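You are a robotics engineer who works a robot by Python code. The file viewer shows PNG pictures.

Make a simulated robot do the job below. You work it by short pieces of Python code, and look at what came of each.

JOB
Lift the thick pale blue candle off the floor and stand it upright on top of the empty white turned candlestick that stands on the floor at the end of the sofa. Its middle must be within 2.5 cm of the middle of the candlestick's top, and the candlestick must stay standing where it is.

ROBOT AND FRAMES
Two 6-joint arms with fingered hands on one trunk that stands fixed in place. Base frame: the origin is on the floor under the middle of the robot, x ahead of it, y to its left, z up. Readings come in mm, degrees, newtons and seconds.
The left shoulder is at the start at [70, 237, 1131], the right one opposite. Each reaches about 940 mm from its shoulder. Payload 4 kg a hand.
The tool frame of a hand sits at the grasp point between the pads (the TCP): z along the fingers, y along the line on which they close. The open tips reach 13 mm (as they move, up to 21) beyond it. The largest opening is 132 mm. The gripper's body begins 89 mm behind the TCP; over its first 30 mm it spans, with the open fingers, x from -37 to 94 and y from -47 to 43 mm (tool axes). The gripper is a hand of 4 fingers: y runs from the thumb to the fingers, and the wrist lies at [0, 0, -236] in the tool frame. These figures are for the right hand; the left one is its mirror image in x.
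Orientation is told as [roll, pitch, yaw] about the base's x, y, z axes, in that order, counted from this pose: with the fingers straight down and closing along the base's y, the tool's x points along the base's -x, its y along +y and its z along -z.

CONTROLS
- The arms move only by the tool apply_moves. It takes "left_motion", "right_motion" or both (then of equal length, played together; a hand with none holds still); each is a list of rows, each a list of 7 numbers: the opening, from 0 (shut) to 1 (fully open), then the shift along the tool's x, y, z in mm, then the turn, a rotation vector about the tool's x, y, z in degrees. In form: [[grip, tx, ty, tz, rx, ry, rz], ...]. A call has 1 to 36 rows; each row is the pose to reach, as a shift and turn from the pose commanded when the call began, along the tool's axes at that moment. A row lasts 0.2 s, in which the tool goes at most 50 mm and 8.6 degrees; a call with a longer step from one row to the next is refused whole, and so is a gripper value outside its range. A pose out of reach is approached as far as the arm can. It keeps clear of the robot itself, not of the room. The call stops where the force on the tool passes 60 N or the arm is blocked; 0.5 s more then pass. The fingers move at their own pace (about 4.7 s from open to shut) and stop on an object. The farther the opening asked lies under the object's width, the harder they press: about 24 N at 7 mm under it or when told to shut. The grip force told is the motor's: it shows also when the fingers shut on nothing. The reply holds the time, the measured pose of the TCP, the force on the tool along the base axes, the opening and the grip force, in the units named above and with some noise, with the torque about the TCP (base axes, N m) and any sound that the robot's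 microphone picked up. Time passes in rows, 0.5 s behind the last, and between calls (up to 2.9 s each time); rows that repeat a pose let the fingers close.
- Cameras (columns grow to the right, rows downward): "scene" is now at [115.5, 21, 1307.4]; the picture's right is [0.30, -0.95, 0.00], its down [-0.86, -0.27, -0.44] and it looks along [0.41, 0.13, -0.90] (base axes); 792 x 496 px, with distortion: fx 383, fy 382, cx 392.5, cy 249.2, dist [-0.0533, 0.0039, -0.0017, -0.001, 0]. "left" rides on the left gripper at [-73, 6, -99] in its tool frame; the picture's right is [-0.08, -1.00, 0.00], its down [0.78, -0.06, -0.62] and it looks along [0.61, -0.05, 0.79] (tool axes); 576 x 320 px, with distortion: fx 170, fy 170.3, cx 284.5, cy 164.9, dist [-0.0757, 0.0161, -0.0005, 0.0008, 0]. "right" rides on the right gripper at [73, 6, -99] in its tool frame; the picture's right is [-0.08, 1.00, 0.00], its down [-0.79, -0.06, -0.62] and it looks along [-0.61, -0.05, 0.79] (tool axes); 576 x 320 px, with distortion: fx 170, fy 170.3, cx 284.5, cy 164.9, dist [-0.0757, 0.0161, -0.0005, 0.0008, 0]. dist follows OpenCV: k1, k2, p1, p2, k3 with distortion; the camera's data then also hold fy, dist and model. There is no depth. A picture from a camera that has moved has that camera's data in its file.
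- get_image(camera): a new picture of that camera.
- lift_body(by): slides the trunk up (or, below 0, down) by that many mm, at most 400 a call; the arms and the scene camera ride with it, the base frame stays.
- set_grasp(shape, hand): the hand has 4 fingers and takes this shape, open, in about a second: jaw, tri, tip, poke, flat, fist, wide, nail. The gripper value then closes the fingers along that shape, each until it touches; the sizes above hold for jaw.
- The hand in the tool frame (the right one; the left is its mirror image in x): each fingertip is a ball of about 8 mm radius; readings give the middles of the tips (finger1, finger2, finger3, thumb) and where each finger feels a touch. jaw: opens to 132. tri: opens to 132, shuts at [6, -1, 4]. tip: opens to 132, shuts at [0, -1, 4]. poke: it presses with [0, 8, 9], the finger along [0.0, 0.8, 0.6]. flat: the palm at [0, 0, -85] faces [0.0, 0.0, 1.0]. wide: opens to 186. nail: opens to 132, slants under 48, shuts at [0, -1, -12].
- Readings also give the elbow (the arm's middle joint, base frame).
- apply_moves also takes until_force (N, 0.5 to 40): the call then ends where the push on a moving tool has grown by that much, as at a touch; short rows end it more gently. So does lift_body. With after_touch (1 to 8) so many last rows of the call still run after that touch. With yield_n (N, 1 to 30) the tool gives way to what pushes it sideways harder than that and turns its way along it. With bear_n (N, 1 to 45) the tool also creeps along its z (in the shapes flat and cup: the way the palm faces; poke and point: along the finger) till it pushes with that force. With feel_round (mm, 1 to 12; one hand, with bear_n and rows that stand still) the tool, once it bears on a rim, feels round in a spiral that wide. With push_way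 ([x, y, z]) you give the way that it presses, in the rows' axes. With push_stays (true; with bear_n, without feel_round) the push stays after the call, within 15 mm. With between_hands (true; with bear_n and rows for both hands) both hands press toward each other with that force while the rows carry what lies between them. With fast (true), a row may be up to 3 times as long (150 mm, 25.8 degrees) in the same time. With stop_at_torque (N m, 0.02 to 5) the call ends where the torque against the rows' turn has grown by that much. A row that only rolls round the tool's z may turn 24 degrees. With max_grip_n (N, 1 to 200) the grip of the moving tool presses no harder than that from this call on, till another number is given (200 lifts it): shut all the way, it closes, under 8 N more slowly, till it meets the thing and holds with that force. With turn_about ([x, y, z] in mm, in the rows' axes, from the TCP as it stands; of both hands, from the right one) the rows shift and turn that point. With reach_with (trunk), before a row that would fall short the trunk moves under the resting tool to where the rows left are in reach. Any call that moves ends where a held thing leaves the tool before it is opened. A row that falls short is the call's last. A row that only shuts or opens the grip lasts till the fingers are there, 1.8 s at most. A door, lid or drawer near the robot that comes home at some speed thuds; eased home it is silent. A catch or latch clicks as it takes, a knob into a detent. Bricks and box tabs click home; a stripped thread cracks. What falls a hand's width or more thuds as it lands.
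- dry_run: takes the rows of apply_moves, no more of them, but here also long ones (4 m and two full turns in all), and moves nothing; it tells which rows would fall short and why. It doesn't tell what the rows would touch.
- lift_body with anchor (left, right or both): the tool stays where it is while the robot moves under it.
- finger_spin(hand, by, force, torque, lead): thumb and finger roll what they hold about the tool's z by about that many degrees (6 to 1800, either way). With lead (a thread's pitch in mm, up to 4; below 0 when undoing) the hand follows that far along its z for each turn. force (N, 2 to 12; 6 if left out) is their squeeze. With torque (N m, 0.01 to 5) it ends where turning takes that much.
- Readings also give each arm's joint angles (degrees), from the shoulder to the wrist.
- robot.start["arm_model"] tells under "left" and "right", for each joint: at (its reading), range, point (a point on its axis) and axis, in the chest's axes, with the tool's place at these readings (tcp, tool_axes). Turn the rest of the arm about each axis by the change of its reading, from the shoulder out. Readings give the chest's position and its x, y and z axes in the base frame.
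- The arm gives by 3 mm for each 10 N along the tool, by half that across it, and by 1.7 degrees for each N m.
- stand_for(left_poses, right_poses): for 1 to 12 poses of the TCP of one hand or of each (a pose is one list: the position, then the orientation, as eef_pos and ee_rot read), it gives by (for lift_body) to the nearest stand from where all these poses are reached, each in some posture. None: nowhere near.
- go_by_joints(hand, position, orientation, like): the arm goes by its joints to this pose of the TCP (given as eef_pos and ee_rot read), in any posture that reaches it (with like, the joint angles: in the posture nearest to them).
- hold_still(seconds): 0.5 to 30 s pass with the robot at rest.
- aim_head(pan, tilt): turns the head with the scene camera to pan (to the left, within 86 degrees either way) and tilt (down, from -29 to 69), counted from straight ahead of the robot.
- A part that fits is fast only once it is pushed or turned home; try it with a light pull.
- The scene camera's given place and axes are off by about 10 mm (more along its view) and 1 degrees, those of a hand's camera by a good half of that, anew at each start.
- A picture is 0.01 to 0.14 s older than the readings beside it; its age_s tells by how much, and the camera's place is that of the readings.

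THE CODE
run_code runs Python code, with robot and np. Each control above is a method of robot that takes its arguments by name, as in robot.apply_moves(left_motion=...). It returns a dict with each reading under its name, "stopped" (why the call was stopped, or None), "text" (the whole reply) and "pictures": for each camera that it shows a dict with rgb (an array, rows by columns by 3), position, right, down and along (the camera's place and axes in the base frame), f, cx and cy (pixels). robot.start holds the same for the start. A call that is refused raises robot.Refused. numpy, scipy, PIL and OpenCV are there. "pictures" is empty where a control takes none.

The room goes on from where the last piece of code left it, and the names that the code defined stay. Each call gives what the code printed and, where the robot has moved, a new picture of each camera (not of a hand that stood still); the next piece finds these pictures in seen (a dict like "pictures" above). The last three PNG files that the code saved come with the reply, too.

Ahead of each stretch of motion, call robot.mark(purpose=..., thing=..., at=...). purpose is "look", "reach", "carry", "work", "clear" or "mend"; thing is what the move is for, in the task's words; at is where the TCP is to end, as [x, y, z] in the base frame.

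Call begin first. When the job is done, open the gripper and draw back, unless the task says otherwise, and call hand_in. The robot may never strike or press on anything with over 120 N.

Request:
begin()

```text
The code runs in /workdir/runs/start0.
time_s: 0.0
left_eef_pos: [444.7, 481.8, 659.9]
left_ee_rot: [0.0, 0.0, 0.0]
left_force: [0.5, 0.5, 0.3]
left_wrist_torque: [0.0, 0.03, 0.03]
left_opening: 131.7
left_grip_force: 0.1
left_shape: jaw
left_fingertips: [[-23.0, 73.5, 4.9], [0.4, 74.1, 4.9], [23.3, 73.8, 4.6], [-0.5, -76.5, 4.0]]
left_joint angles: [0.2, 45.9, 0.0, 98.2, 46.3, -95.9, 95.9]
left_elbow: [105.0, 493.5, 880.3]
right_eef_pos: [687.1, -72.6, 641.1]
right_ee_rot: [0.0, 0.1, 0.0]
right_force: [-0.1, -0.8, 0.2]
right_wrist_torque: [-0.02, 0.01, -0.01]
right_opening: 131.6
right_grip_force: 0.1
right_shape: jaw
right_fingertips: [[23.1, 74.3, 4.9], [0.2, 74.6, 5.0], [-23.0, 74.9, 4.4], [0.3, -75.3, 4.0]]
right_joint angles: [50.1, -14.5, 0.0, 35.0, -9.2, -86.0, -78.2]
right_elbow: [354.0, -149.4, 930.3]
trunk travel left (down, up): [-614.0, 326.0]
chest position: [0.6, 0.2, 1130.9]
chest axes: [[1.0, 0.0002, -0.0003], [-0.0002, 1.0, -0.0001], [0.0003, 0.0001, 1.0]]
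head pan, tilt: [17.7, 64.2]
at 0 s; pictures: scene, right, left
```

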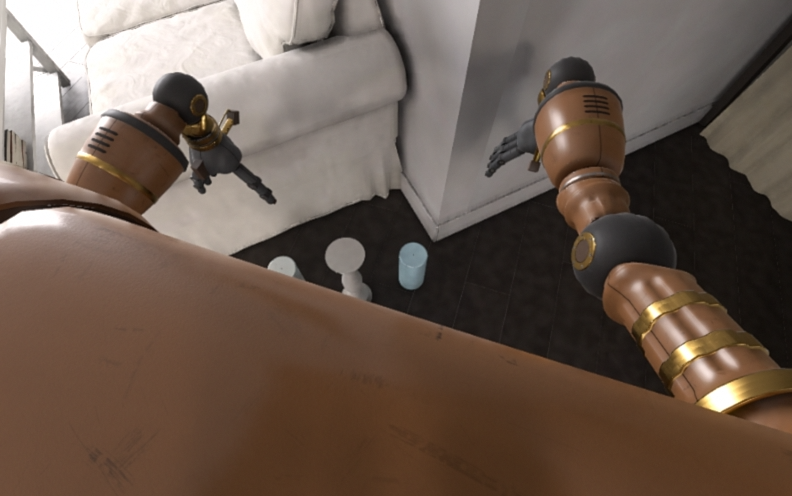

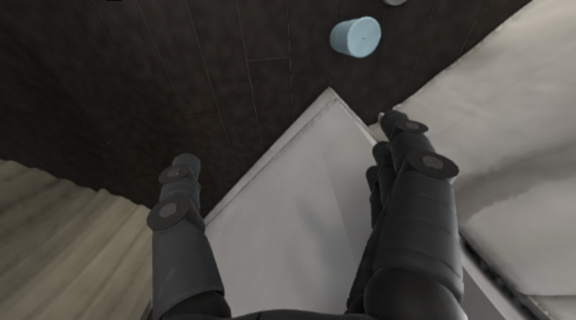

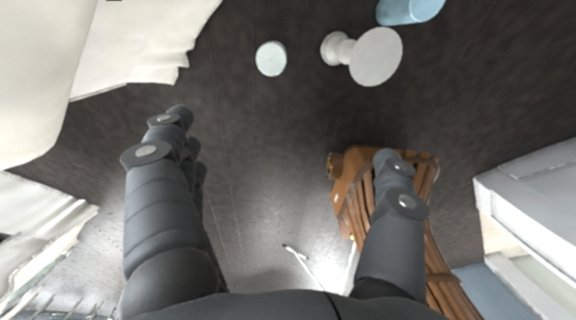

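```python
from PIL import Image
import cv2
S=robot.start
print(S.keys())
for k,p in S['pictures'].items():
    print(k,{a:b for a,b in p.items() if a!='rgb'})
print(S['arm_model'])
P0=S['pictures']
def crop(p,box,s,name):
    im=Image.fromarray(np.asarray(p['rgb']).astype(np.uint8)).crop(box)
    im=im.resize((im.width*s,im.height*s),Image.BICUBIC); im.save(name)
crop(P0['scene'],(250,200,470,330),5,'a.png')
crop(P0['left'],(230,0,470,120),5,'b.png')
crop(P0['right'],(290,0,450,120),6,'c.png')
```

```text
dict_keys(['stopped', 'text', 'time_s', 'left_eef_pos', 'left_ee_rot', 'left_force', 'left_wrist_torque', 'left_opening', 'left_grip_force', 'left_shape', 'left_fingertips', 'left_joint angles', 'left_elbow', 'right_eef_pos', 'right_ee_rot', 'right_force', 'right_wrist_torque', 'right_opening', 'right_grip_force', 'right_shape', 'right_fingertips', 'right_joint angles', 'right_elbow', 'trunk travel left (down, up)', 'chest position', 'chest axes', 'head pan, tilt', 'pictures', 'arm_model'])
scene {'position': array([ 115.5,   21. , 1307.4]), 'right': array([ 0.3047, -0.9524,  0.    ]), 'down': array([-0.8573, -0.2743, -0.4357]), 'along': array([ 0.415 ,  0.1327, -0.9001]), 'f': 383.0, 'cx': 392.5, 'cy': 249.2, 'fy': 382.0, 'dist': array([-0.0533,  0.0039, -0.0017, -0.001 ,  0.    ]), 'model': 'radial', 'age_s': 0.048}
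right {'position': array([614.1, -67.1, 740.3]), 'right': array([ 0.0764,  0.9971, -0.0011]), 'down': array([ 0.7851, -0.0595,  0.6166]), 'along': array([ 0.6146, -0.048 , -0.7873]), 'f': 170.0, 'cx': 284.5, 'cy': 164.9, 'fy': 170.3, 'dist': array([-0.0757,  0.0161, -0.0005,  0.0008,  0.    ]), 'model': 'radial', 'age_s': 0.038}
left {'position': array([517. , 489.2, 757.9]), 'right': array([ 7.700e-02, -9.971e-01, -3.000e-04]), 'down': array([-0.7843, -0.0607,  0.6173]), 'along': array([-0.6155, -0.0473, -0.7867]), 'f': 170.0, 'cx': 284.5, 'cy': 164.9, 'fy': 170.3, 'dist': array([-0.0757,  0.0161, -0.0005,  0.0008,  0.    ]), 'model': 'radial', 'age_s': 0.027}
{'left': {'at': [0.21, 45.94, 0.0, 98.2, 46.25, -95.9, 95.92], 'range': [[-66.0, 170.0], [-23.0, 147.0], [0.0, 0.0], [2.0, 144.0], [-164.0, 164.0], [-115.0, 115.0], [-172.0, 172.0]], 'point': [[69.6, 163.6, 0.3], [69.6, 236.6, 0.3], [69.9, 313.9, -74.5], [101.9, 494.2, -248.8], [214.6, 505.2, -259.0], [444.4, 481.4, -235.1], [444.4, 481.4, -290.1]], 'axis': [[0.0, -1.0, -0.0001], [1.0, 0.0, 0.0039], [0.0, 0.0, 0.0], [0.0028, -0.6953, -0.7187], [-0.9894, 0.1025, -0.1031], [-0.1031, -0.9947, -0.0002], [-0.0003, -0.0002, 1.0]], 'slides': [False, False, False, False, False, False, False], 'tcp': [444.5, 481.4, -471.4], 'tool_axes': [[-1.0, -0.0002, -0.0003], [-0.0002, 1.0, 0.0002], [0.0003, 0.0002, -1.0]]}, 'right': {'at': [50.05, -14.47, 0.0, 35.03, -9.24, -86.04, -78.17], 'range': [[-66.0, 170.0], [-23.0, 147.0], [0.0, 0.0], [2.0, 144.0], [-164.0, 164.0], [-115.0, 115.0], [-172.0, 172.0]], 'point': [[69.6, -163.9, 0.3], [69.6, -236.9, 0.2], [149.5, -210.0, -66.6], [355.8, -147.3, -198.5], [459.5, -120.4, -236.8], [686.3, -72.9, -252.7], [686.3, -72.9, -307.7]], 'axis': [[0.0, -1.0, -0.0001], [-0.6418, 0.0001, -0.7669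], [0.0, 0.0, 0.0], [0.1916, -0.9683, -0.1605], [0.9764, 0.2046, -0.0686], [0.205, -0.9788, -0.0002], [0.0003, 0.0003, -1.0]], 'slides': [False, False, False, False, False, False, False], 'tcp': [686.4, -72.9, -489.1], 'tool_axes': [[-1.0, 0.0, -0.0003], [0.0, 1.0, 0.0003], [0.0003, 0.0003, -1.0]]}}
at 0 s; pictures: a.png, b.png, c.png
```

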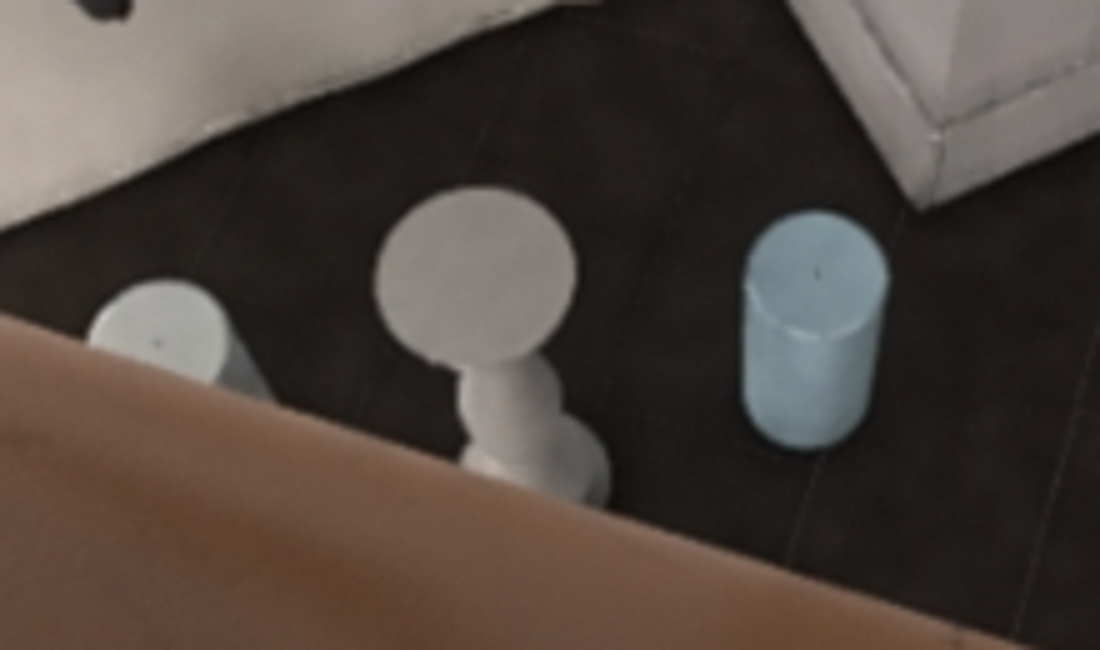

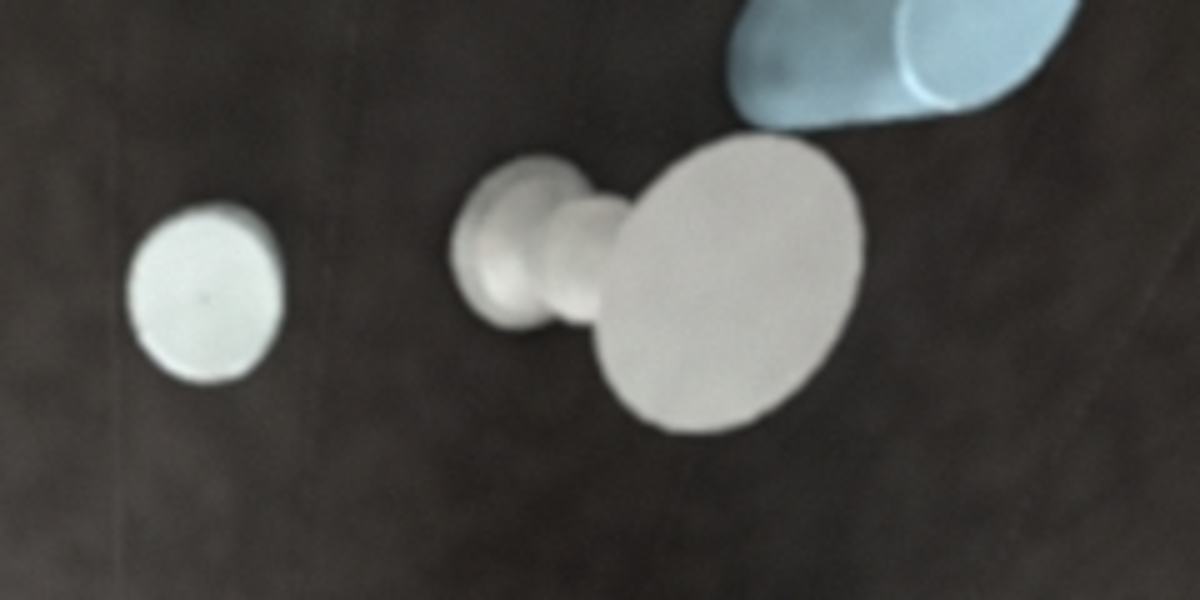

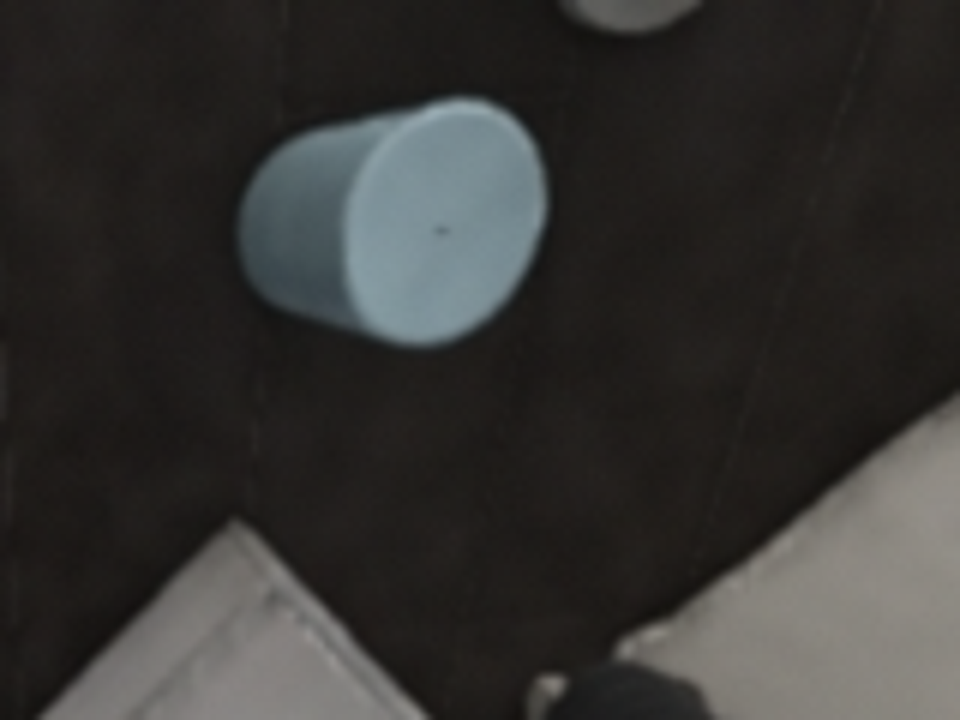

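```python
def ray(p,u,v):
    K=np.array([[p['f'],0,p['cx']],[0,p['fy'],p['cy']],[0,0,1]])
    x,y=cv2.undistortPointsIter(np.array([[[u,v]]],float),K,np.array(p['dist']),None,None,(3,100,1e-9))[0,0]
    d=x*np.array(p['right'])+y*np.array(p['down'])+np.array(p['along'])
    return np.array(p['position'],float),d/np.linalg.norm(d)
def proj(p,X):
    X=np.atleast_2d(X)-p['position']
    c=np.stack([X@p['right'],X@p['down'],X@p['along']],1)
    K=np.array([[p['f'],0,p['cx']],[0,p['fy'],p['cy']],[0,0,1]])
    return cv2.projectPoints(c,np.zeros(3),np.zeros(3),K,np.array(p['dist']))[0][:,0]
def onz(p,u,v,z):
    o,d=ray(p,u,v); return o+d*(z-o[2])/d[2]
def tri(rs):
    A=sum(np.eye(3)-np.outer(d,d) for o,d in rs); b=sum((np.eye(3)-np.outer(d,d))@o for o,d in rs)
    X=np.linalg.solve(A,b); return X,[round(np.linalg.norm(np.cross(X-o,d)),1) for o,d in rs]
np.set_printoptions(precision=1,suppress=True)
sc=lambda x,y:(250+x/5-.5,200+y/5-.5)
le=lambda x,y:(230+x/5-.5,y/5-.5)
ri=lambda x,y:(290+x/6-.5,y/6-.5)
s,l,r=P0['scene'],P0['left'],P0['right']
print('candle top',tri([ray(s,*sc(817,275)),ray(r,*ri(441,230))]))
print('stick top',tri([ray(s,*sc(476,277)),ray(l,*le(727,287))]))
print('white candle top',tri([ray(s,*sc(158,344)),ray(l,*le(205,298))]))
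print('stick base',onz(s,*sc(537,478),0),onz(l,*le(527,243),0))
print('candle base',onz(s,*sc(806,390),0),onz(r,*ri(318,222),0))
print('corner',onz(s,*sc(921,211),0),onz(r,*ri(235,518),0))
for pt in [(402,190),(705,122),(232,255),(388,197),(700,135),(790,220)]:
    print(pt,onz(s,*pt,0))
for pt in [(204,222),(365,126),(530,0),(0,160),(150,210)]:
    print(pt,onz(r,*pt,0))
for pt in [(325,160),(435,160),(475,180),(190,70),(220,0),(70,100)]:
    print(pt,onz(l,*pt,0))
for k in P0: Image.fromarray(np.asarray(P0[k]['rgb']).astype(np.uint8)).resize((P0[k]['rgb'].shape[1]*2,P0[k]['rgb'].shape[0]*2),Image.BICUBIC).save(k+'0.png')
```

```text
candle top (array([623.5, 121.7, 222.5]), [np.float64(8.7), np.float64(8.7)])
stick top (array([502.2, 288.2, 335.2]), [np.float64(4.1), np.float64(4.1)])
white candle top (array([461.7, 521.3, 161.1]), [np.float64(8.6), np.float64(8.6)])
stick base [504.5 279.5   0. ] [496.9 297.1   0. ]
candle base [628.6 115.    0. ] [626.5 139.1   0. ]
corner [796.9  73.1   0. ] [794.4 100.4   0. ]
(402, 190) [987.9 259.   -0. ]
(705, 122) [ 1811.8 -1000.      0. ]
(232, 255) [508.9 786.2  -0. ]
(388, 197) [937.7 303.1  -0. ]
(700, 135) [1715.6 -970.4    0. ]
(790, 220) [ 1354.6 -1338.8     0. ]
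(204, 222) [1706.8 -780.5    0. ]
(365, 126) [986.7 288.3   0. ]
(530, 0) [572.6 738.1   0. ]
(0, 160) [ 1031.3 -1778.8     0. ]
(150, 210) [ 1542.5 -1147.3     0. ]
(325, 160) [-24.1 221.7   0. ]
(435, 160) [  27.5 -429.3    0. ]
(475, 180) [-106.2 -823.1    0. ]
(190, 70) [382.6 865.2   0. ]
(220, 0) [606.3 713.8   0. ]
(70, 100) [ 230.3 1478.     0. ]
at 0 s; pictures: scene0.png, right0.png, left0.png
```

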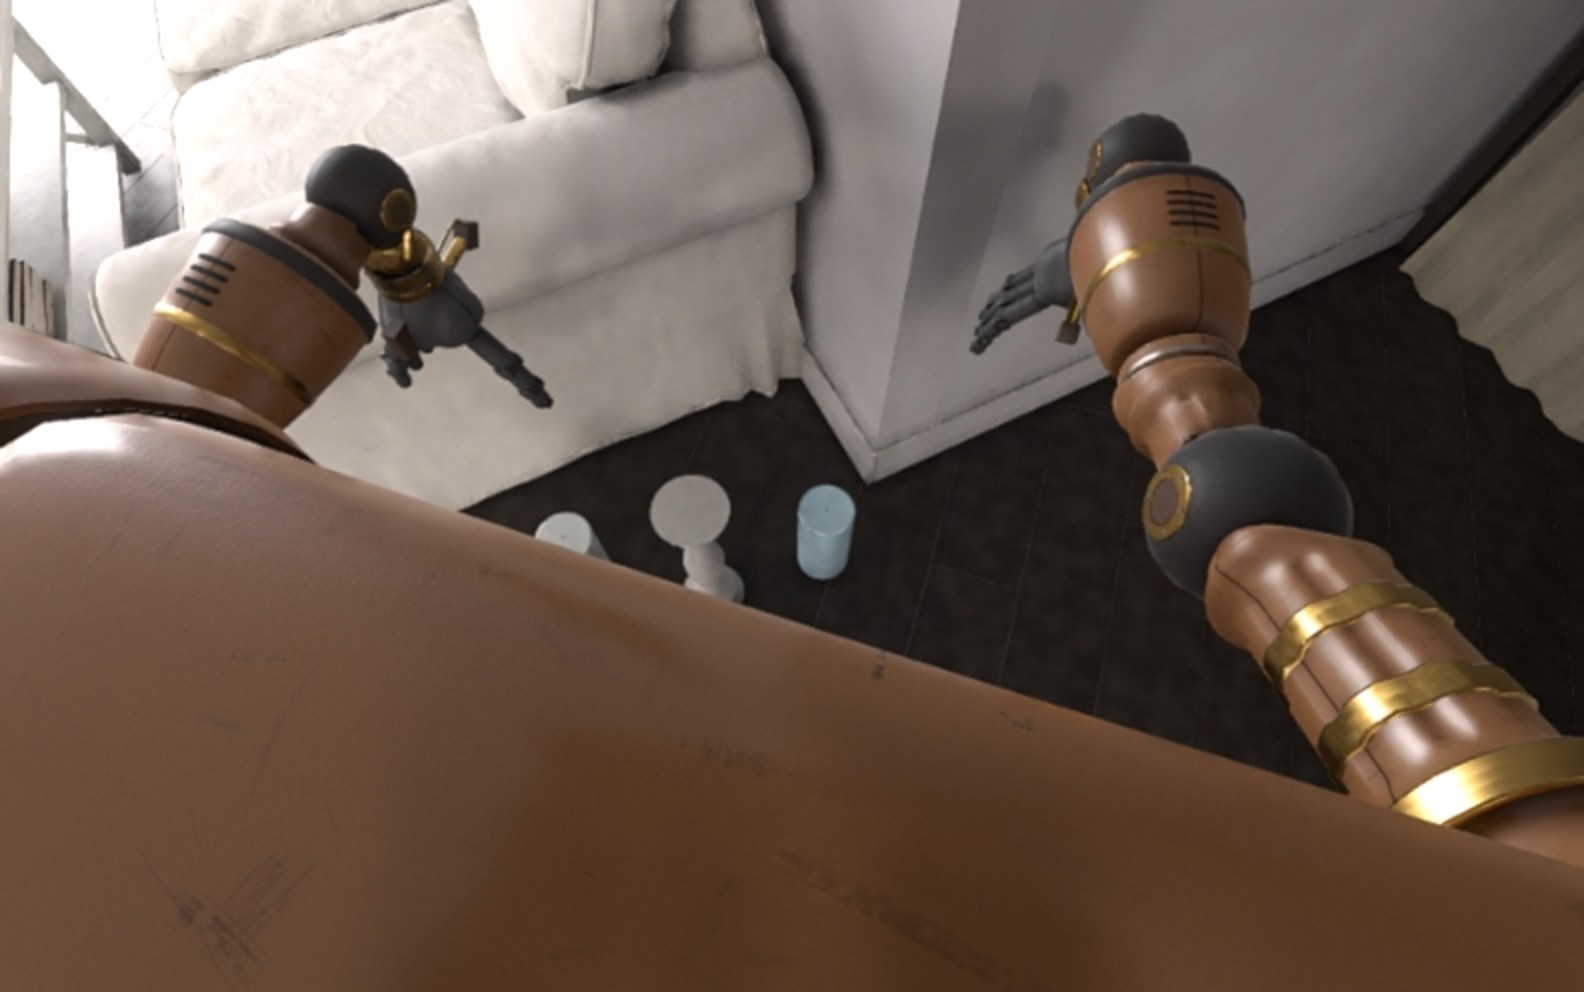

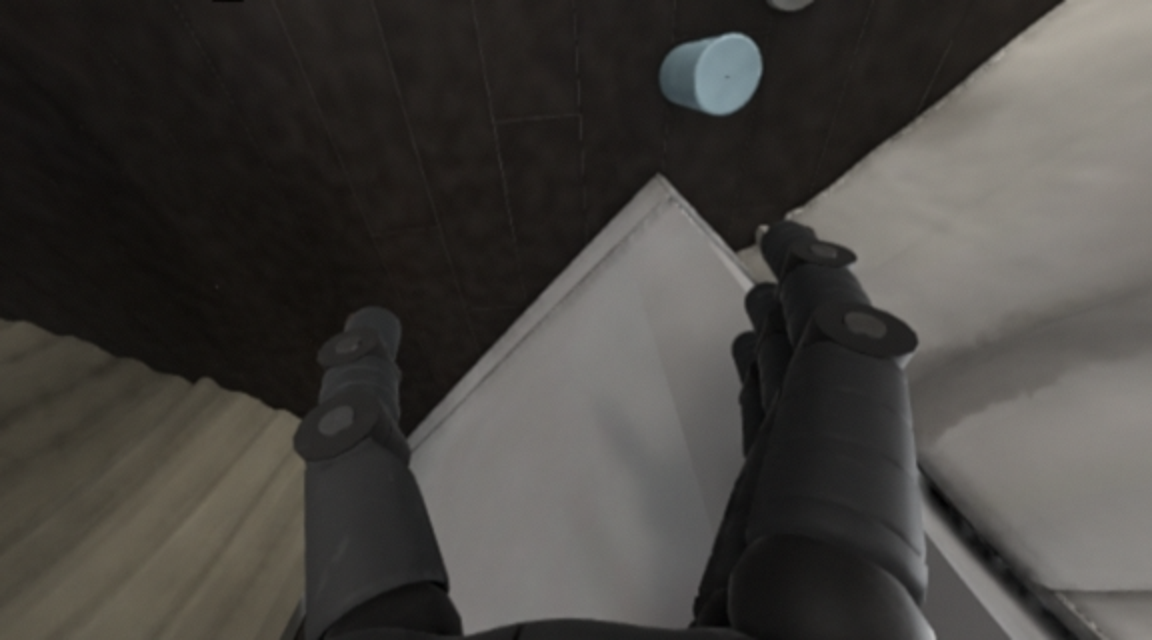

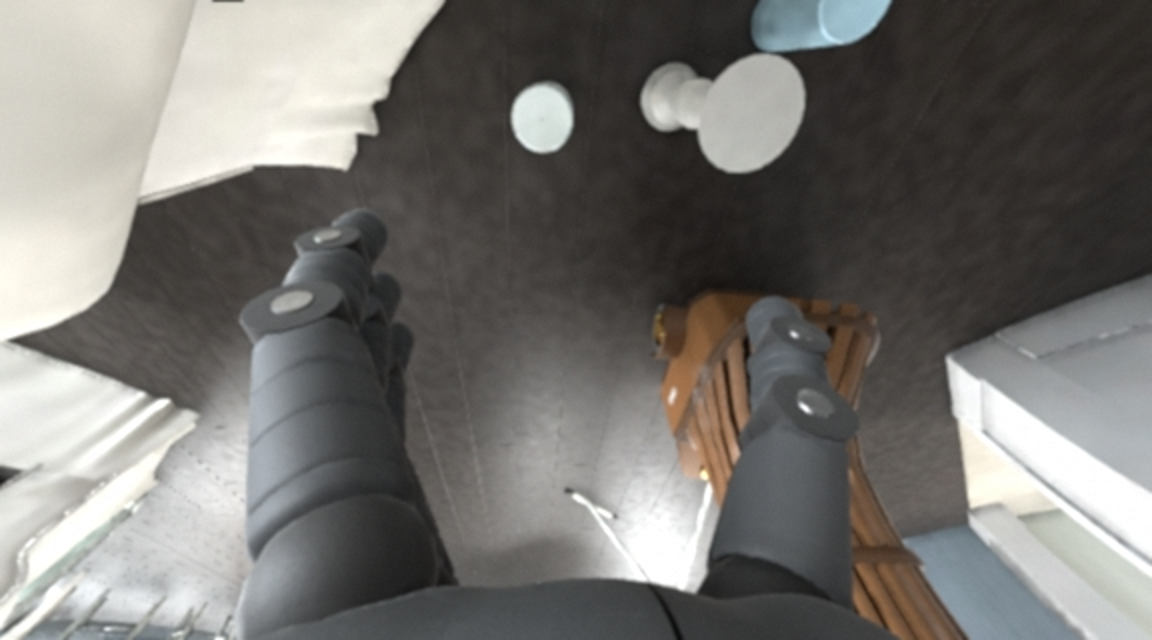

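```python
from scipy.optimize import least_squares
from scipy.spatial.transform import Rotation as Rot
from scipy import ndimage as ndi
def avg(cam,n=6):
    ps=[robot.get_image(camera=cam)['pictures'][cam] for i in range(n)]
    p=dict(ps[-1]); p['rgb']=np.mean([q['rgb'] for q in ps],0)
    for k in ['position','right','down','along']: p[k]=np.mean([q[k] for q in ps],0)
    return p
def contour(p,seed,thr,box,chan=None,up=6):
    a=np.asarray(p['rgb'],np.float32)[box[1]:box[3],box[0]:box[2]]
    g=a.mean(2) if chan is None else chan(a)
    g=cv2.resize(g,None,fx=up,fy=up,interpolation=cv2.INTER_CUBIC)
    lab,n=ndi.label(g>thr); m=lab==lab[int((seed[1]-box[1])*up),int((seed[0]-box[0])*up)]
    c=max(cv2.findContours(m.astype(np.uint8),cv2.RETR_EXTERNAL,cv2.CHAIN_APPROX_NONE)[0],key=len)[:,0]
    return (c+.5)/up-.5+np.array(box[:2])
th=np.linspace(0,2*np.pi,120,endpoint=False)
def circ(x,y,z,r): return np.stack([x+r*np.cos(th),y+r*np.sin(th),z+0*th],1)
def hulld(uv,pts):
    h=cv2.convexHull(uv.astype(np.float32))
    return np.array([cv2.pointPolygonTest(h,(float(a),float(b)),True) for a,b in pts])
def fitcyl(p,c,x0):
    f=lambda q:hulld(proj(p,np.vstack([circ(q[0],q[1],0,q[3]),circ(*q)])),c)
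    o=least_squares(f,x0,diff_step=1e-3,loss='soft_l1',f_scale=.3); return o.x,np.std(o.fun)
cs=contour(s,(413,265),70,(390,235,440,300))[::6]
cr=contour(r,(360,38),58,(320,10,395,66))[::6]
print(fitcyl(s,cs,[626,125,180,45])); print(fitcyl(r,cr,[626,125,180,45]))
# stick top rim
def fitcirc(p,c,z):
    X=np.array([onz(p,u,v,z) for u,v in c])[:,:2]
    o=least_squares(lambda q:np.linalg.norm(X-q[:2],axis=1)-q[2],[*X.mean(0),50],loss='cauchy',f_scale=.7); return o.x
c1=contour(s,(345,255),85,(315,228,375,270)); c1=c1[c1[:,1]<267][::4]
c2=contour(l,(375,57),110,(350,24,410,95)); c2=c2[(c2[:,0]>360)&(c2[:,1]>29)][::4]
for z in (300,320,335,350): print(z,fitcirc(s,c1,z),fitcirc(l,c2,z))
AM=S['arm_model']
def fk(side,q,chest):
    m=AM[side]; R=np.eye(3); t=np.zeros(3); pts=[]
    for a,p,ax,qq in zip(m['at'],m['point'],m['axis'],q):
        p=np.array(p); ax=np.array(ax,float)
        pts.append(R@p+t)
        if np.linalg.norm(ax)>0:
            Ri=Rot.from_rotvec(ax/np.linalg.norm(ax)*np.radians(qq-a)).as_matrix()
            t=t+R@(p-Ri@p); R=R@Ri
    return R@np.array(m['tcp'])+t+chest, R@np.array(m['tool_axes']).T, np.array(pts)+chest
R0=np.diag([-1.,1,-1])
def Rof(rpy): return Rot.from_euler('xyz',rpy,degrees=True).as_matrix()@R0
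def ik(side,pos,R,chest,q0):
    idx=[0,1,3,4,5,6]; rg=np.array(AM[side]['range'])[idx]
    def f(x):
        q=np.zeros(7); q[idx]=x; p,Rr,_=fk(side,q,chest)
        return np.r_[p-pos,300*Rot.from_matrix(Rr@R.T).as_rotvec()]
    o=least_squares(f,np.clip(np.array(q0)[idx],rg[:,0]+.01,rg[:,1]-.01),bounds=(rg[:,0],rg[:,1])); q=np.zeros(7); q[idx]=o.x
    return q,np.linalg.norm(o.fun)
for dz in (-330,-360,-400):
    ch=np.array([0.6,.2,1131+dz])
    for pos in ([626,132,140],[626,132,520],[500,293,480]):
        q,e=ik('left',np.array(pos),Rof([0,0,0]),ch,S['left_joint angles'])
        print(dz,pos,q,round(e,1),fk('left',q,ch)[2][3:6].round().tolist())
```

```text
(array([629.2, 116.7, 196.9,  45.5]), np.float64(0.1304675908924828))
(array([628.2, 139.6, 195.6,  46.3]), np.float64(0.256009867276292))
300 [520.7 296.6  57.6] [493.9 272.6  62.5]
320 [512.6 291.2  56.5] [494.9 282.1  59.7]
335 [506.6 287.   55.6] [495.7 289.2  57.7]
350 [500.6 282.9  54.8] [496.4 296.3  55.7]
-330 [626, 132, 140] [ 47.4  -8.5   0.   10.2  -6.8 -57.8  99.9] 3.9 [[353.0, 184.0, 585.0], [427.0, 167.0, 501.0], [622.0, 133.0, 378.0]]
-330 [626, 132, 520] [  42.9  -15.3    0.    77.8  -14.9 -115.    92.8] 60.8 [[328.0, 142.0, 569.0], [437.0, 128.0, 600.0], [636.0, 115.0, 720.0]]
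-330 [500, 293, 480] [  12.5   31.2    0.   118.2   43.2 -115.   109.9] 72.4 [[167.0, 422.0, 509.0], [271.0, 410.0, 553.0], [451.0, 353.0, 689.0]]
-360 [626, 132, 140] [ 38.6  -9.1   0.   32.3  -7.5 -71.4  98.1] 0.0 [[316.0, 180.0, 514.0], [408.0, 163.0, 450.0], [626.0, 132.0, 376.0]]
-360 [626, 132, 520] [  45.5  -15.8    0.    76.8  -15.6 -115.    93. ] 77.8 [[338.0, 139.0, 552.0], [446.0, 124.0, 585.0], [641.0, 110.0, 711.0]]
-360 [500, 293, 480] [  13.7   37.3    0.   121.2   52.  -115.   115.4] 80.7 [[168.0, 454.0, 502.0], [269.0, 436.0, 551.0], [440.0, 363.0, 691.0]]
-400 [626, 132, 140] [ 34.4  -9.8   0.   46.6  -8.2 -81.5  96.8] 0.0 [[296.0, 176.0, 458.0], [398.0, 159.0, 411.0], [626.0, 132.0, 376.0]]
-400 [626, 132, 520] [  52.5  -14.9    0.    69.7  -13.3 -115.    94.8] 99.2 [[364.0, 145.0, 545.0], [471.0, 128.0, 579.0], [666.0, 107.0, 704.0]]
-400 [500, 293, 480] [  16.4   44.     0.   124.    61.6 -115.   121.6] 89.4 [[173.0, 486.0, 493.0], [269.0, 461.0, 548.0], [428.0, 371.0, 692.0]]
at 0 s; pictures: none, as the robot has not moved
```

```python
L0=avg('left'); S0=avg('scene'); Rr0=avg('right')
cmd=np.array(S['left_eef_pos'],float); Rc=Rof([0,0,0])
def rows_to(target,g,vmax=45,n=None,g0=None):
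    d=Rc.T@(np.array(target,float)-cmd)
    if n is None: n=max(2,int(np.ceil(np.linalg.norm(d)*1.5/vmax)))
    out=[]
    for i in range(1,n+1):
        t=i/n; k=3*t*t-2*t**3
        out.append([g if g0 is None else g0+(g-g0)*t,*(d*k).tolist(),0,0,0])
    return out
rows=rows_to([628,137,620],1)
print(robot.dry_run(left_motion=rows)['text'])
print(robot.stand_for(left_poses=[[628,137,155,0,0,0],[628,137,250,0,0,0]])['text'])
for dz,pos in ((0,[628,137,620]),(-370,[628,137,155]),(15,[498,293,540]),(15,[498,293,490]),(15,[498,293,620])):
    ch=np.array([0.6,.2,1131+dz])
    q,e=ik('left',np.array(pos),Rof([0,0,0]),ch,S['left_joint angles']); pts=fk('left',q,ch)[2]
    seg=np.linspace(pts[3],pts[5],30); pl=circ(498,293,340,57)
    print(dz,pos,q,round(e,1),pts[3:6].round().tolist(),'forearm axis to plate',np.linalg.norm(seg[:,None]-pl[None],axis=2).min().round())
```

```text
every row is in reach
left fingertips at the last pose, as now bent (base frame): [[651.0, 211.0, 615.0], [628.0, 211.0, 615.0], [605.0, 211.0, 615.0], [628.0, 61.0, 616.0]]
by: -500.0
0 [628, 137, 620] [ 32.6 -10.6   0.   62.9  -9.  -96.   94.8] 0.0 [[287.0, 171.0, 852.0], [398.0, 157.0, 832.0], [628.0, 137.0, 856.0]] forearm axis to plate 521.0
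-370 [628, 137, 155] [ 35.9  -9.    0.   41.5  -7.5 -77.9  96.9] 0.0 [[303.0, 180.0, 493.0], [403.0, 164.0, 440.0], [628.0, 137.0, 391.0]] forearm axis to plate 121.0
15 [498, 293, 540] [  8.8   7.4   0.   82.3   7.3 -91.2  89. ] 0.0 [[156.0, 283.0, 800.0], [266.0, 289.0, 771.0], [498.0, 293.0, 776.0]] forearm axis to plate 439.0
15 [498, 293, 490] [ 10.1   6.6   0.   72.3   6.5 -82.6  88. ] 0.0 [[164.0, 278.0, 801.0], [268.0, 285.0, 756.0], [498.0, 293.0, 726.0]] forearm axis to plate 390.0
15 [498, 293, 620] [   9.4    9.     0.    94.8    9.1 -104.2   90.8] 0.0 [[159.0, 293.0, 802.0], [273.0, 296.0, 799.0], [498.0, 293.0, 856.0]] forearm axis to plate 501.0
at 0 s; pictures: scene
```

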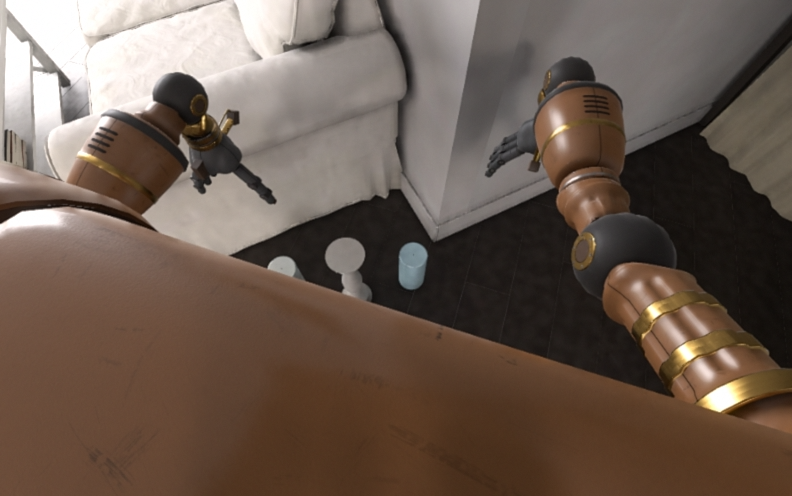

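```python
def go(target,g,**kw):
    global cmd
    rk={k:kw.pop(k) for k in ('vmax','n','g0') if k in kw}
    o=robot.apply_moves(left_motion=rows_to(target,g,**rk),**kw)
    cmd=np.array(target,float) if not o['stopped'] else np.array(o['left_eef_pos'],float)
    print(o['text']); return o
robot.mark(purpose='reach',thing='thick pale blue candle',at=[628,137,620])
o=go([628,137,620],1)
```

```text
time_s: 3.2
left_eef_pos: [628.9, 138.1, 618.4]
left_ee_rot: [0.1, 0.1, 0.0]
left_force: [0.1, -0.3, -0.2]
left_wrist_torque: [-0.02, -0.01, -0.01]
left_opening: 131.8
left_grip_force: 0.1
left_shape: jaw
left_fingertips: [[-23.0, 73.5, 4.9], [0.4, 74.1, 4.9], [23.3, 73.8, 4.6], [-0.5, -76.5, 4.0]]
left_joint angles: [33.0, -10.6, 0.0, 62.3, -9.0, -95.8, 94.9]
left_elbow: [286.6, 170.2, 854.3]
right_eef_pos: [687.3, -72.5, 641.0]
right_ee_rot: [0.0, 0.1, 0.0]
right_force: [0.0, -0.4, 0.1]
right_wrist_torque: [-0.02, 0.03, -0.02]
right_opening: 131.6
right_grip_force: 0.0
right_shape: jaw
right_fingertips: [[23.1, 74.3, 4.9], [0.2, 74.6, 5.0], [-23.0, 74.9, 4.4], [0.3, -75.3, 4.0]]
right_joint angles: [50.2, -14.5, 0.0, 34.8, -9.2, -86.0, -78.1]
right_elbow: [355.2, -148.0, 932.5]
left joints allow a turn about the tool's z of: [260.0, -70.0]
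trunk travel left (down, up): [-614.0, 326.0]
chest position: [0.7, 0.1, 1130.9]
chest axes: [[1.0, 0.0002, -0.0004], [-0.0002, 1.0, 0.0], [0.0004, 0.0, 1.0]]
head pan, tilt: [17.7, 64.2]
at 3 s; pictures: scene, left
```

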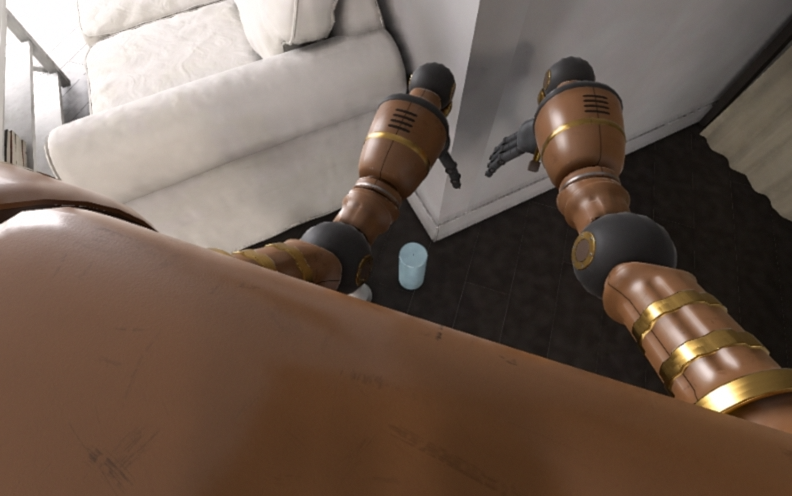

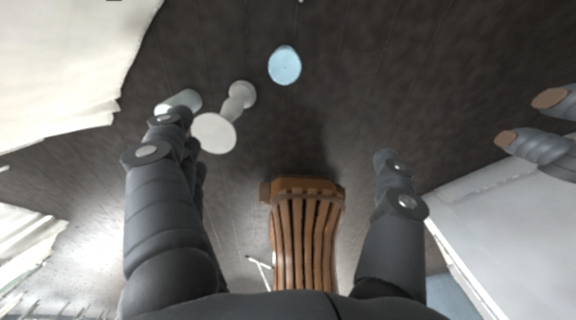

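```python
L1=avg('left'); Rr1=avg('right')
c=contour(L1,(285,65),100,(260,38,310,92))[::4]
print('candle',fitcyl(L1,c,[628,135,196,46]))
c3=contour(L1,(215,133),120,(186,108,242,160)); c3=c3[(c3[:,0]>203)&((c3[:,1]>127)|(c3[:,0]<216))][::3]
for z in (320,330,335,340,350): print(z,fitcirc(L1,c3,z),fitcirc(L0,c2,z))
crop(L1,(170,30,330,170),6,'a.png')
Image.fromarray(Rr1['rgb'].astype(np.uint8)).resize((1152,640),Image.BICUBIC).save('b.png')
```

```text
candle (array([624.2, 140.5, 137.1,  51. ]), np.float64(0.19003366770149702))
320 [478.  317.9  61.3] [494.9 282.1  59.7]
330 [483.7 313.6  59.7] [495.4 286.8  58.4]
335 [486.5 311.4  58.9] [495.7 289.2  57.7]
340 [489.3 309.2  58.2] [495.9 291.6  57. ]
350 [495.  304.8  56.6] [496.4 296.3  55.7]
at 3 s; pictures: a.png, b.png
```

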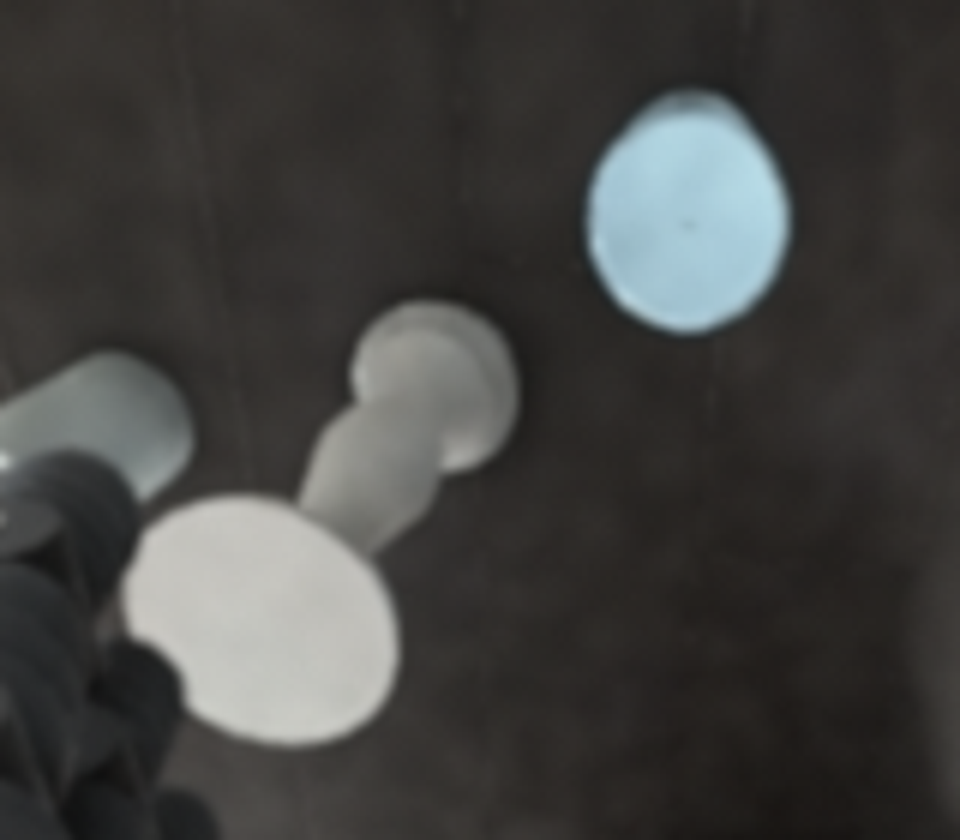

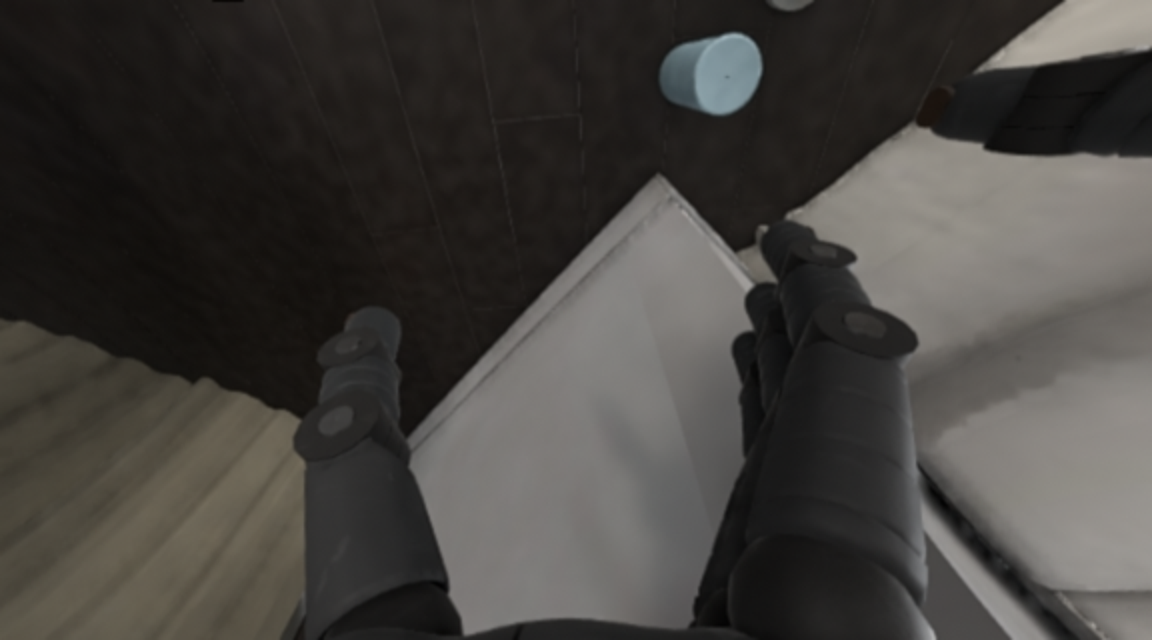

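```python
w=tri([ray(L1,170+689/6-.5,30+224/6-.5),ray(r,*ri(441,230))]); print(w)
assert w[0][2]<222
robot.mark(purpose='reach',thing='thick pale blue candle',at=[628,137,250])
o=robot.lift_body(by=-370); print(o['text'])
```

```text
(array([630.7, 141.1, 190.3]), [np.float64(1.8), np.float64(1.8)])
time_s: 8.0
left_eef_pos: [627.6, 136.7, 248.9]
left_ee_rot: [0.0, 0.0, 0.0]
left_force: [-0.1, -0.3, 0.3]
left_wrist_torque: [-0.03, 0.04, 0.04]
left_opening: 131.8
left_grip_force: 0.0
left_shape: jaw
left_fingertips: [[-23.0, 73.5, 4.9], [0.4, 74.1, 4.9], [23.3, 73.8, 4.6], [-0.5, -76.5, 4.0]]
left_joint angles: [32.8, -10.6, 0.0, 62.8, -9.0, -95.9, 94.9]
left_elbow: [286.4, 170.0, 481.2]
right_eef_pos: [686.2, -73.6, 272.0]
right_ee_rot: [0.0, 0.1, 0.0]
right_force: [0.2, -0.2, -1.1]
right_wrist_torque: [0.0, -0.02, 0.02]
right_opening: 131.6
right_grip_force: 0.0
right_shape: jaw
right_fingertips: [[23.1, 74.3, 4.9], [0.2, 74.6, 5.0], [-23.0, 74.9, 4.4], [0.3, -75.3, 4.0]]
right_joint angles: [50.0, -14.5, 0.0, 35.2, -9.3, -86.1, -78.2]
right_elbow: [354.8, -144.8, 562.9]
trunk travel left (down, up): [-244.0, 696.0]
chest position: [0.2, 0.2, 760.7]
chest axes: [[1.0, 0.0002, -0.0004], [-0.0002, 1.0, 0.0], [0.0004, 0.0, 1.0]]
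head pan, tilt: [17.7, 64.2]
at 8 s; pictures: scene, right, left
```

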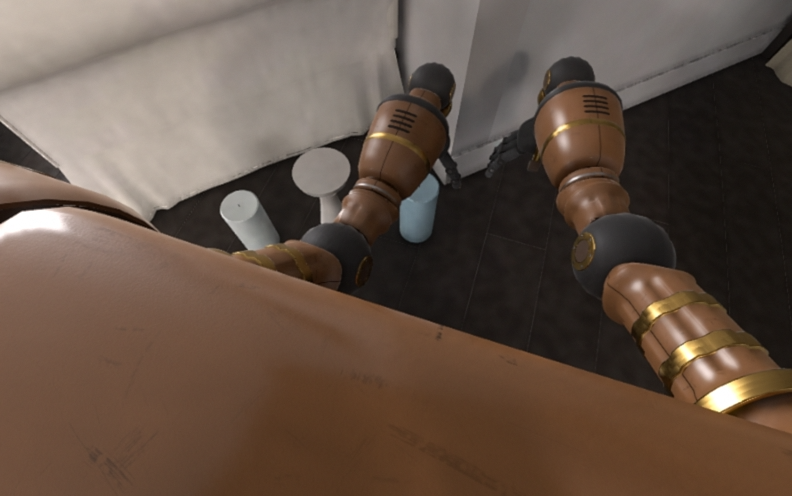

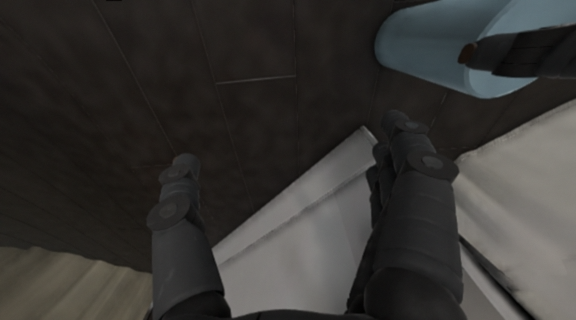

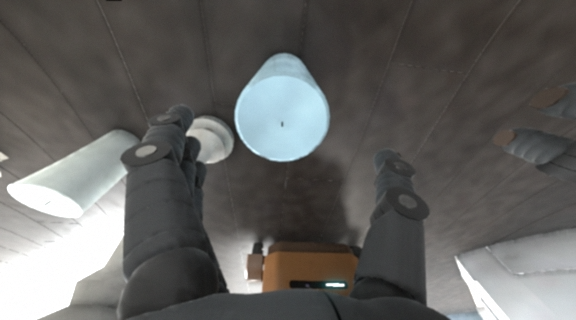

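```python
cmd=np.array(o['left_eef_pos'],float)
L2=avg('left'); S2=avg('scene'); Rr2=avg('right')
blue=lambda a:a[...,2]-a[...,0]
cc=contour(L2,(282,115),145,(225,45,340,170)); cc=cc[cc[:,1]>105][::5]
cb=contour(L1,(285,65),120,(260,38,310,92)); cb=cb[cb[:,1]>58][::3]
for z in (185,190,195,200,205): print(z,fitcirc(L2,cc,z),fitcirc(L1,cb,z))
call=contour(L2,(282,115),130,(225,45,340,170))[::8]
print(fitcyl(L2,call,[628,138,196,46]))
c4=contour(S2,(320,170),90,(285,143,356,198)); c4=c4[(c4[:,1]<190)&(c4[:,1]>156)][::4]
for z in (345,350,355,360): print(z,fitcirc(S2,c4,z),fitcirc(s,c1,z))
crop(L2,(140,40,440,220),4,'a.png'); crop(S2,(270,120,500,260),5,'b.png')
for t in o['left_fingertips']: print(proj(L2,cmd+Rc@np.array(t)), (proj(L2,cmd+Rc@np.array(t))+.5-[140,40])*4)
```

```text
185 [628.3 141.8  47.8] [630.6 140.9  45.9]
190 [630.6 141.9  46.4] [631.3 141.   45.5]
195 [632.8 141.9  44.9] [632.  141.   45.1]
200 [635.1 142.   43.4] [632.7 141.   44.6]
205 [637.4 142.1  42. ] [633.3 141.1  44.2]
(array([627.2, 141.6, 182.1,  49.1]), np.float64(0.34034712559241576))
345 [507.8 291.   55.5] [502.6 284.3  55. ]
350 [504.5 288.7  55. ] [500.6 282.9  54.8]
355 [501.2 286.4  54.5] [498.6 281.6  54.5]
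360 [497.9 284.2  54.1] [496.6 280.2  54.2]
[[180.9 123.1]] [[165.4 334.3]]
[[188.8 151.9]] [[197.1 449.4]]
[[196.2 174.9]] [[226.8 541.5]]
[[383.  164.2]] [[973.8 498.7]]
at 8 s; pictures: a.png, b.png
```

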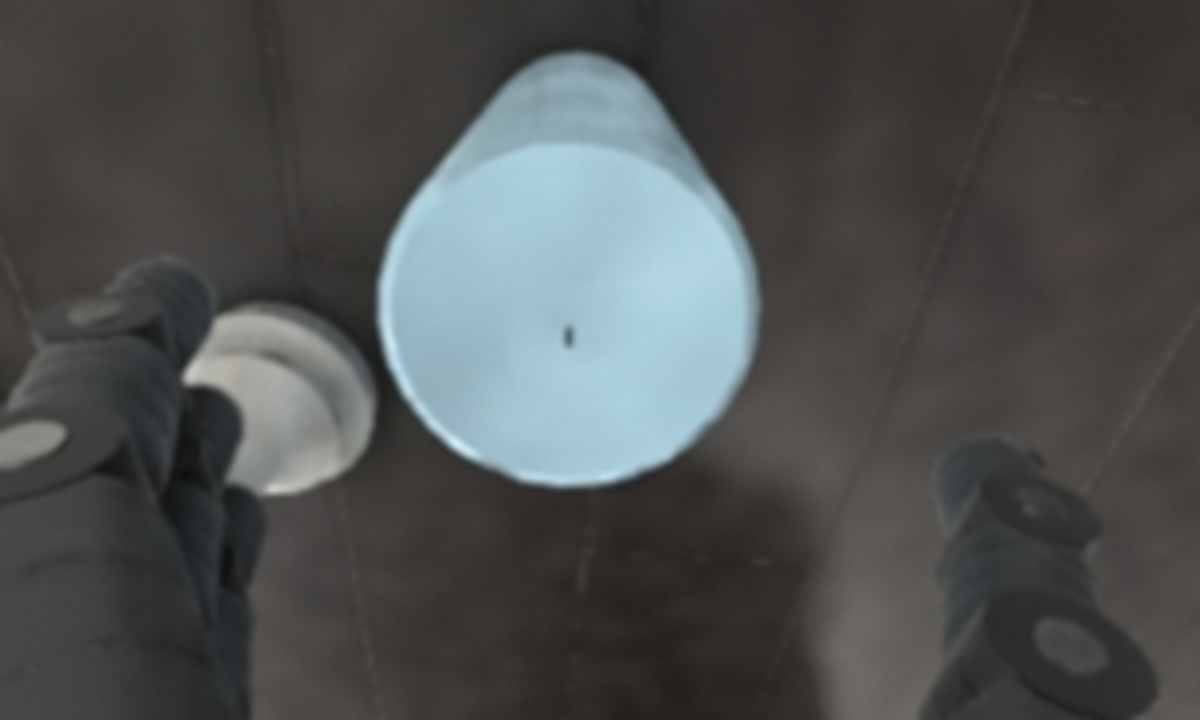

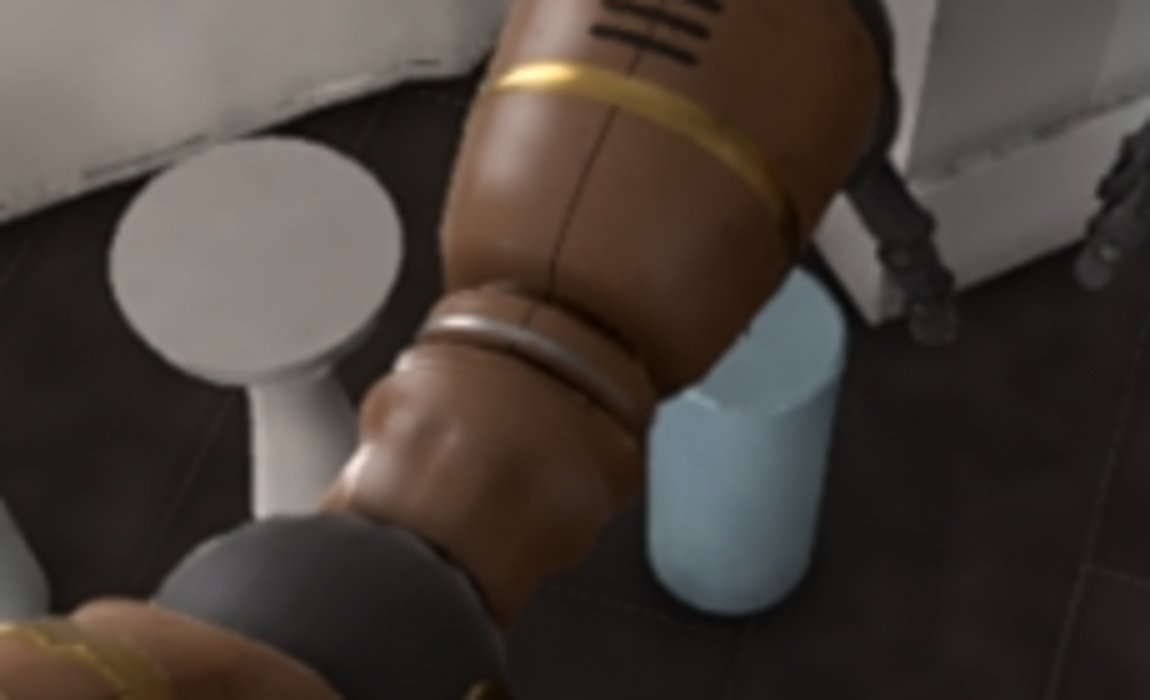

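```python
def tool_pt(p,pos,u,v,x):
    o_,d=ray(p,u,v); o_=Rc.T@(o_-pos); d=Rc.T@d
    return o_+d*(x-o_[0])/d[0]
for x in (-32,-35,-38): print('f1',x,tool_pt(L2,cmd,164,118,x),tool_pt(L2,cmd,146,151,x))
for x in (-9,-12,-15): print('th',x,tool_pt(L2,cmd,399,167,x),tool_pt(L2,cmd,407,201,x))
crop(S0,(170,110,300,220),8,'a.png'); crop(S0,(470,100,560,190),10,'b.png'); crop(Rr2,(360,0,576,130),5,'c.png')
```

```text
f1 -32 [-32.   74.8  -7.9] [-32.   63.6 -41.5]
f1 -35 [-35.   70.1 -14.4] [-35.   59.7 -45.6]
f1 -38 [-38.   65.3 -20.8] [-38.   55.7 -49.7]
th -9 [ -9.  -78.1  -9.9] [ -9.  -65.5 -41. ]
th -12 [-12.  -74.2 -14. ] [-12.  -62.2 -43.7]
th -15 [-15.  -70.3 -18.1] [-15.  -58.9 -46.4]
at 8 s; pictures: a.png, b.png, c.png
```

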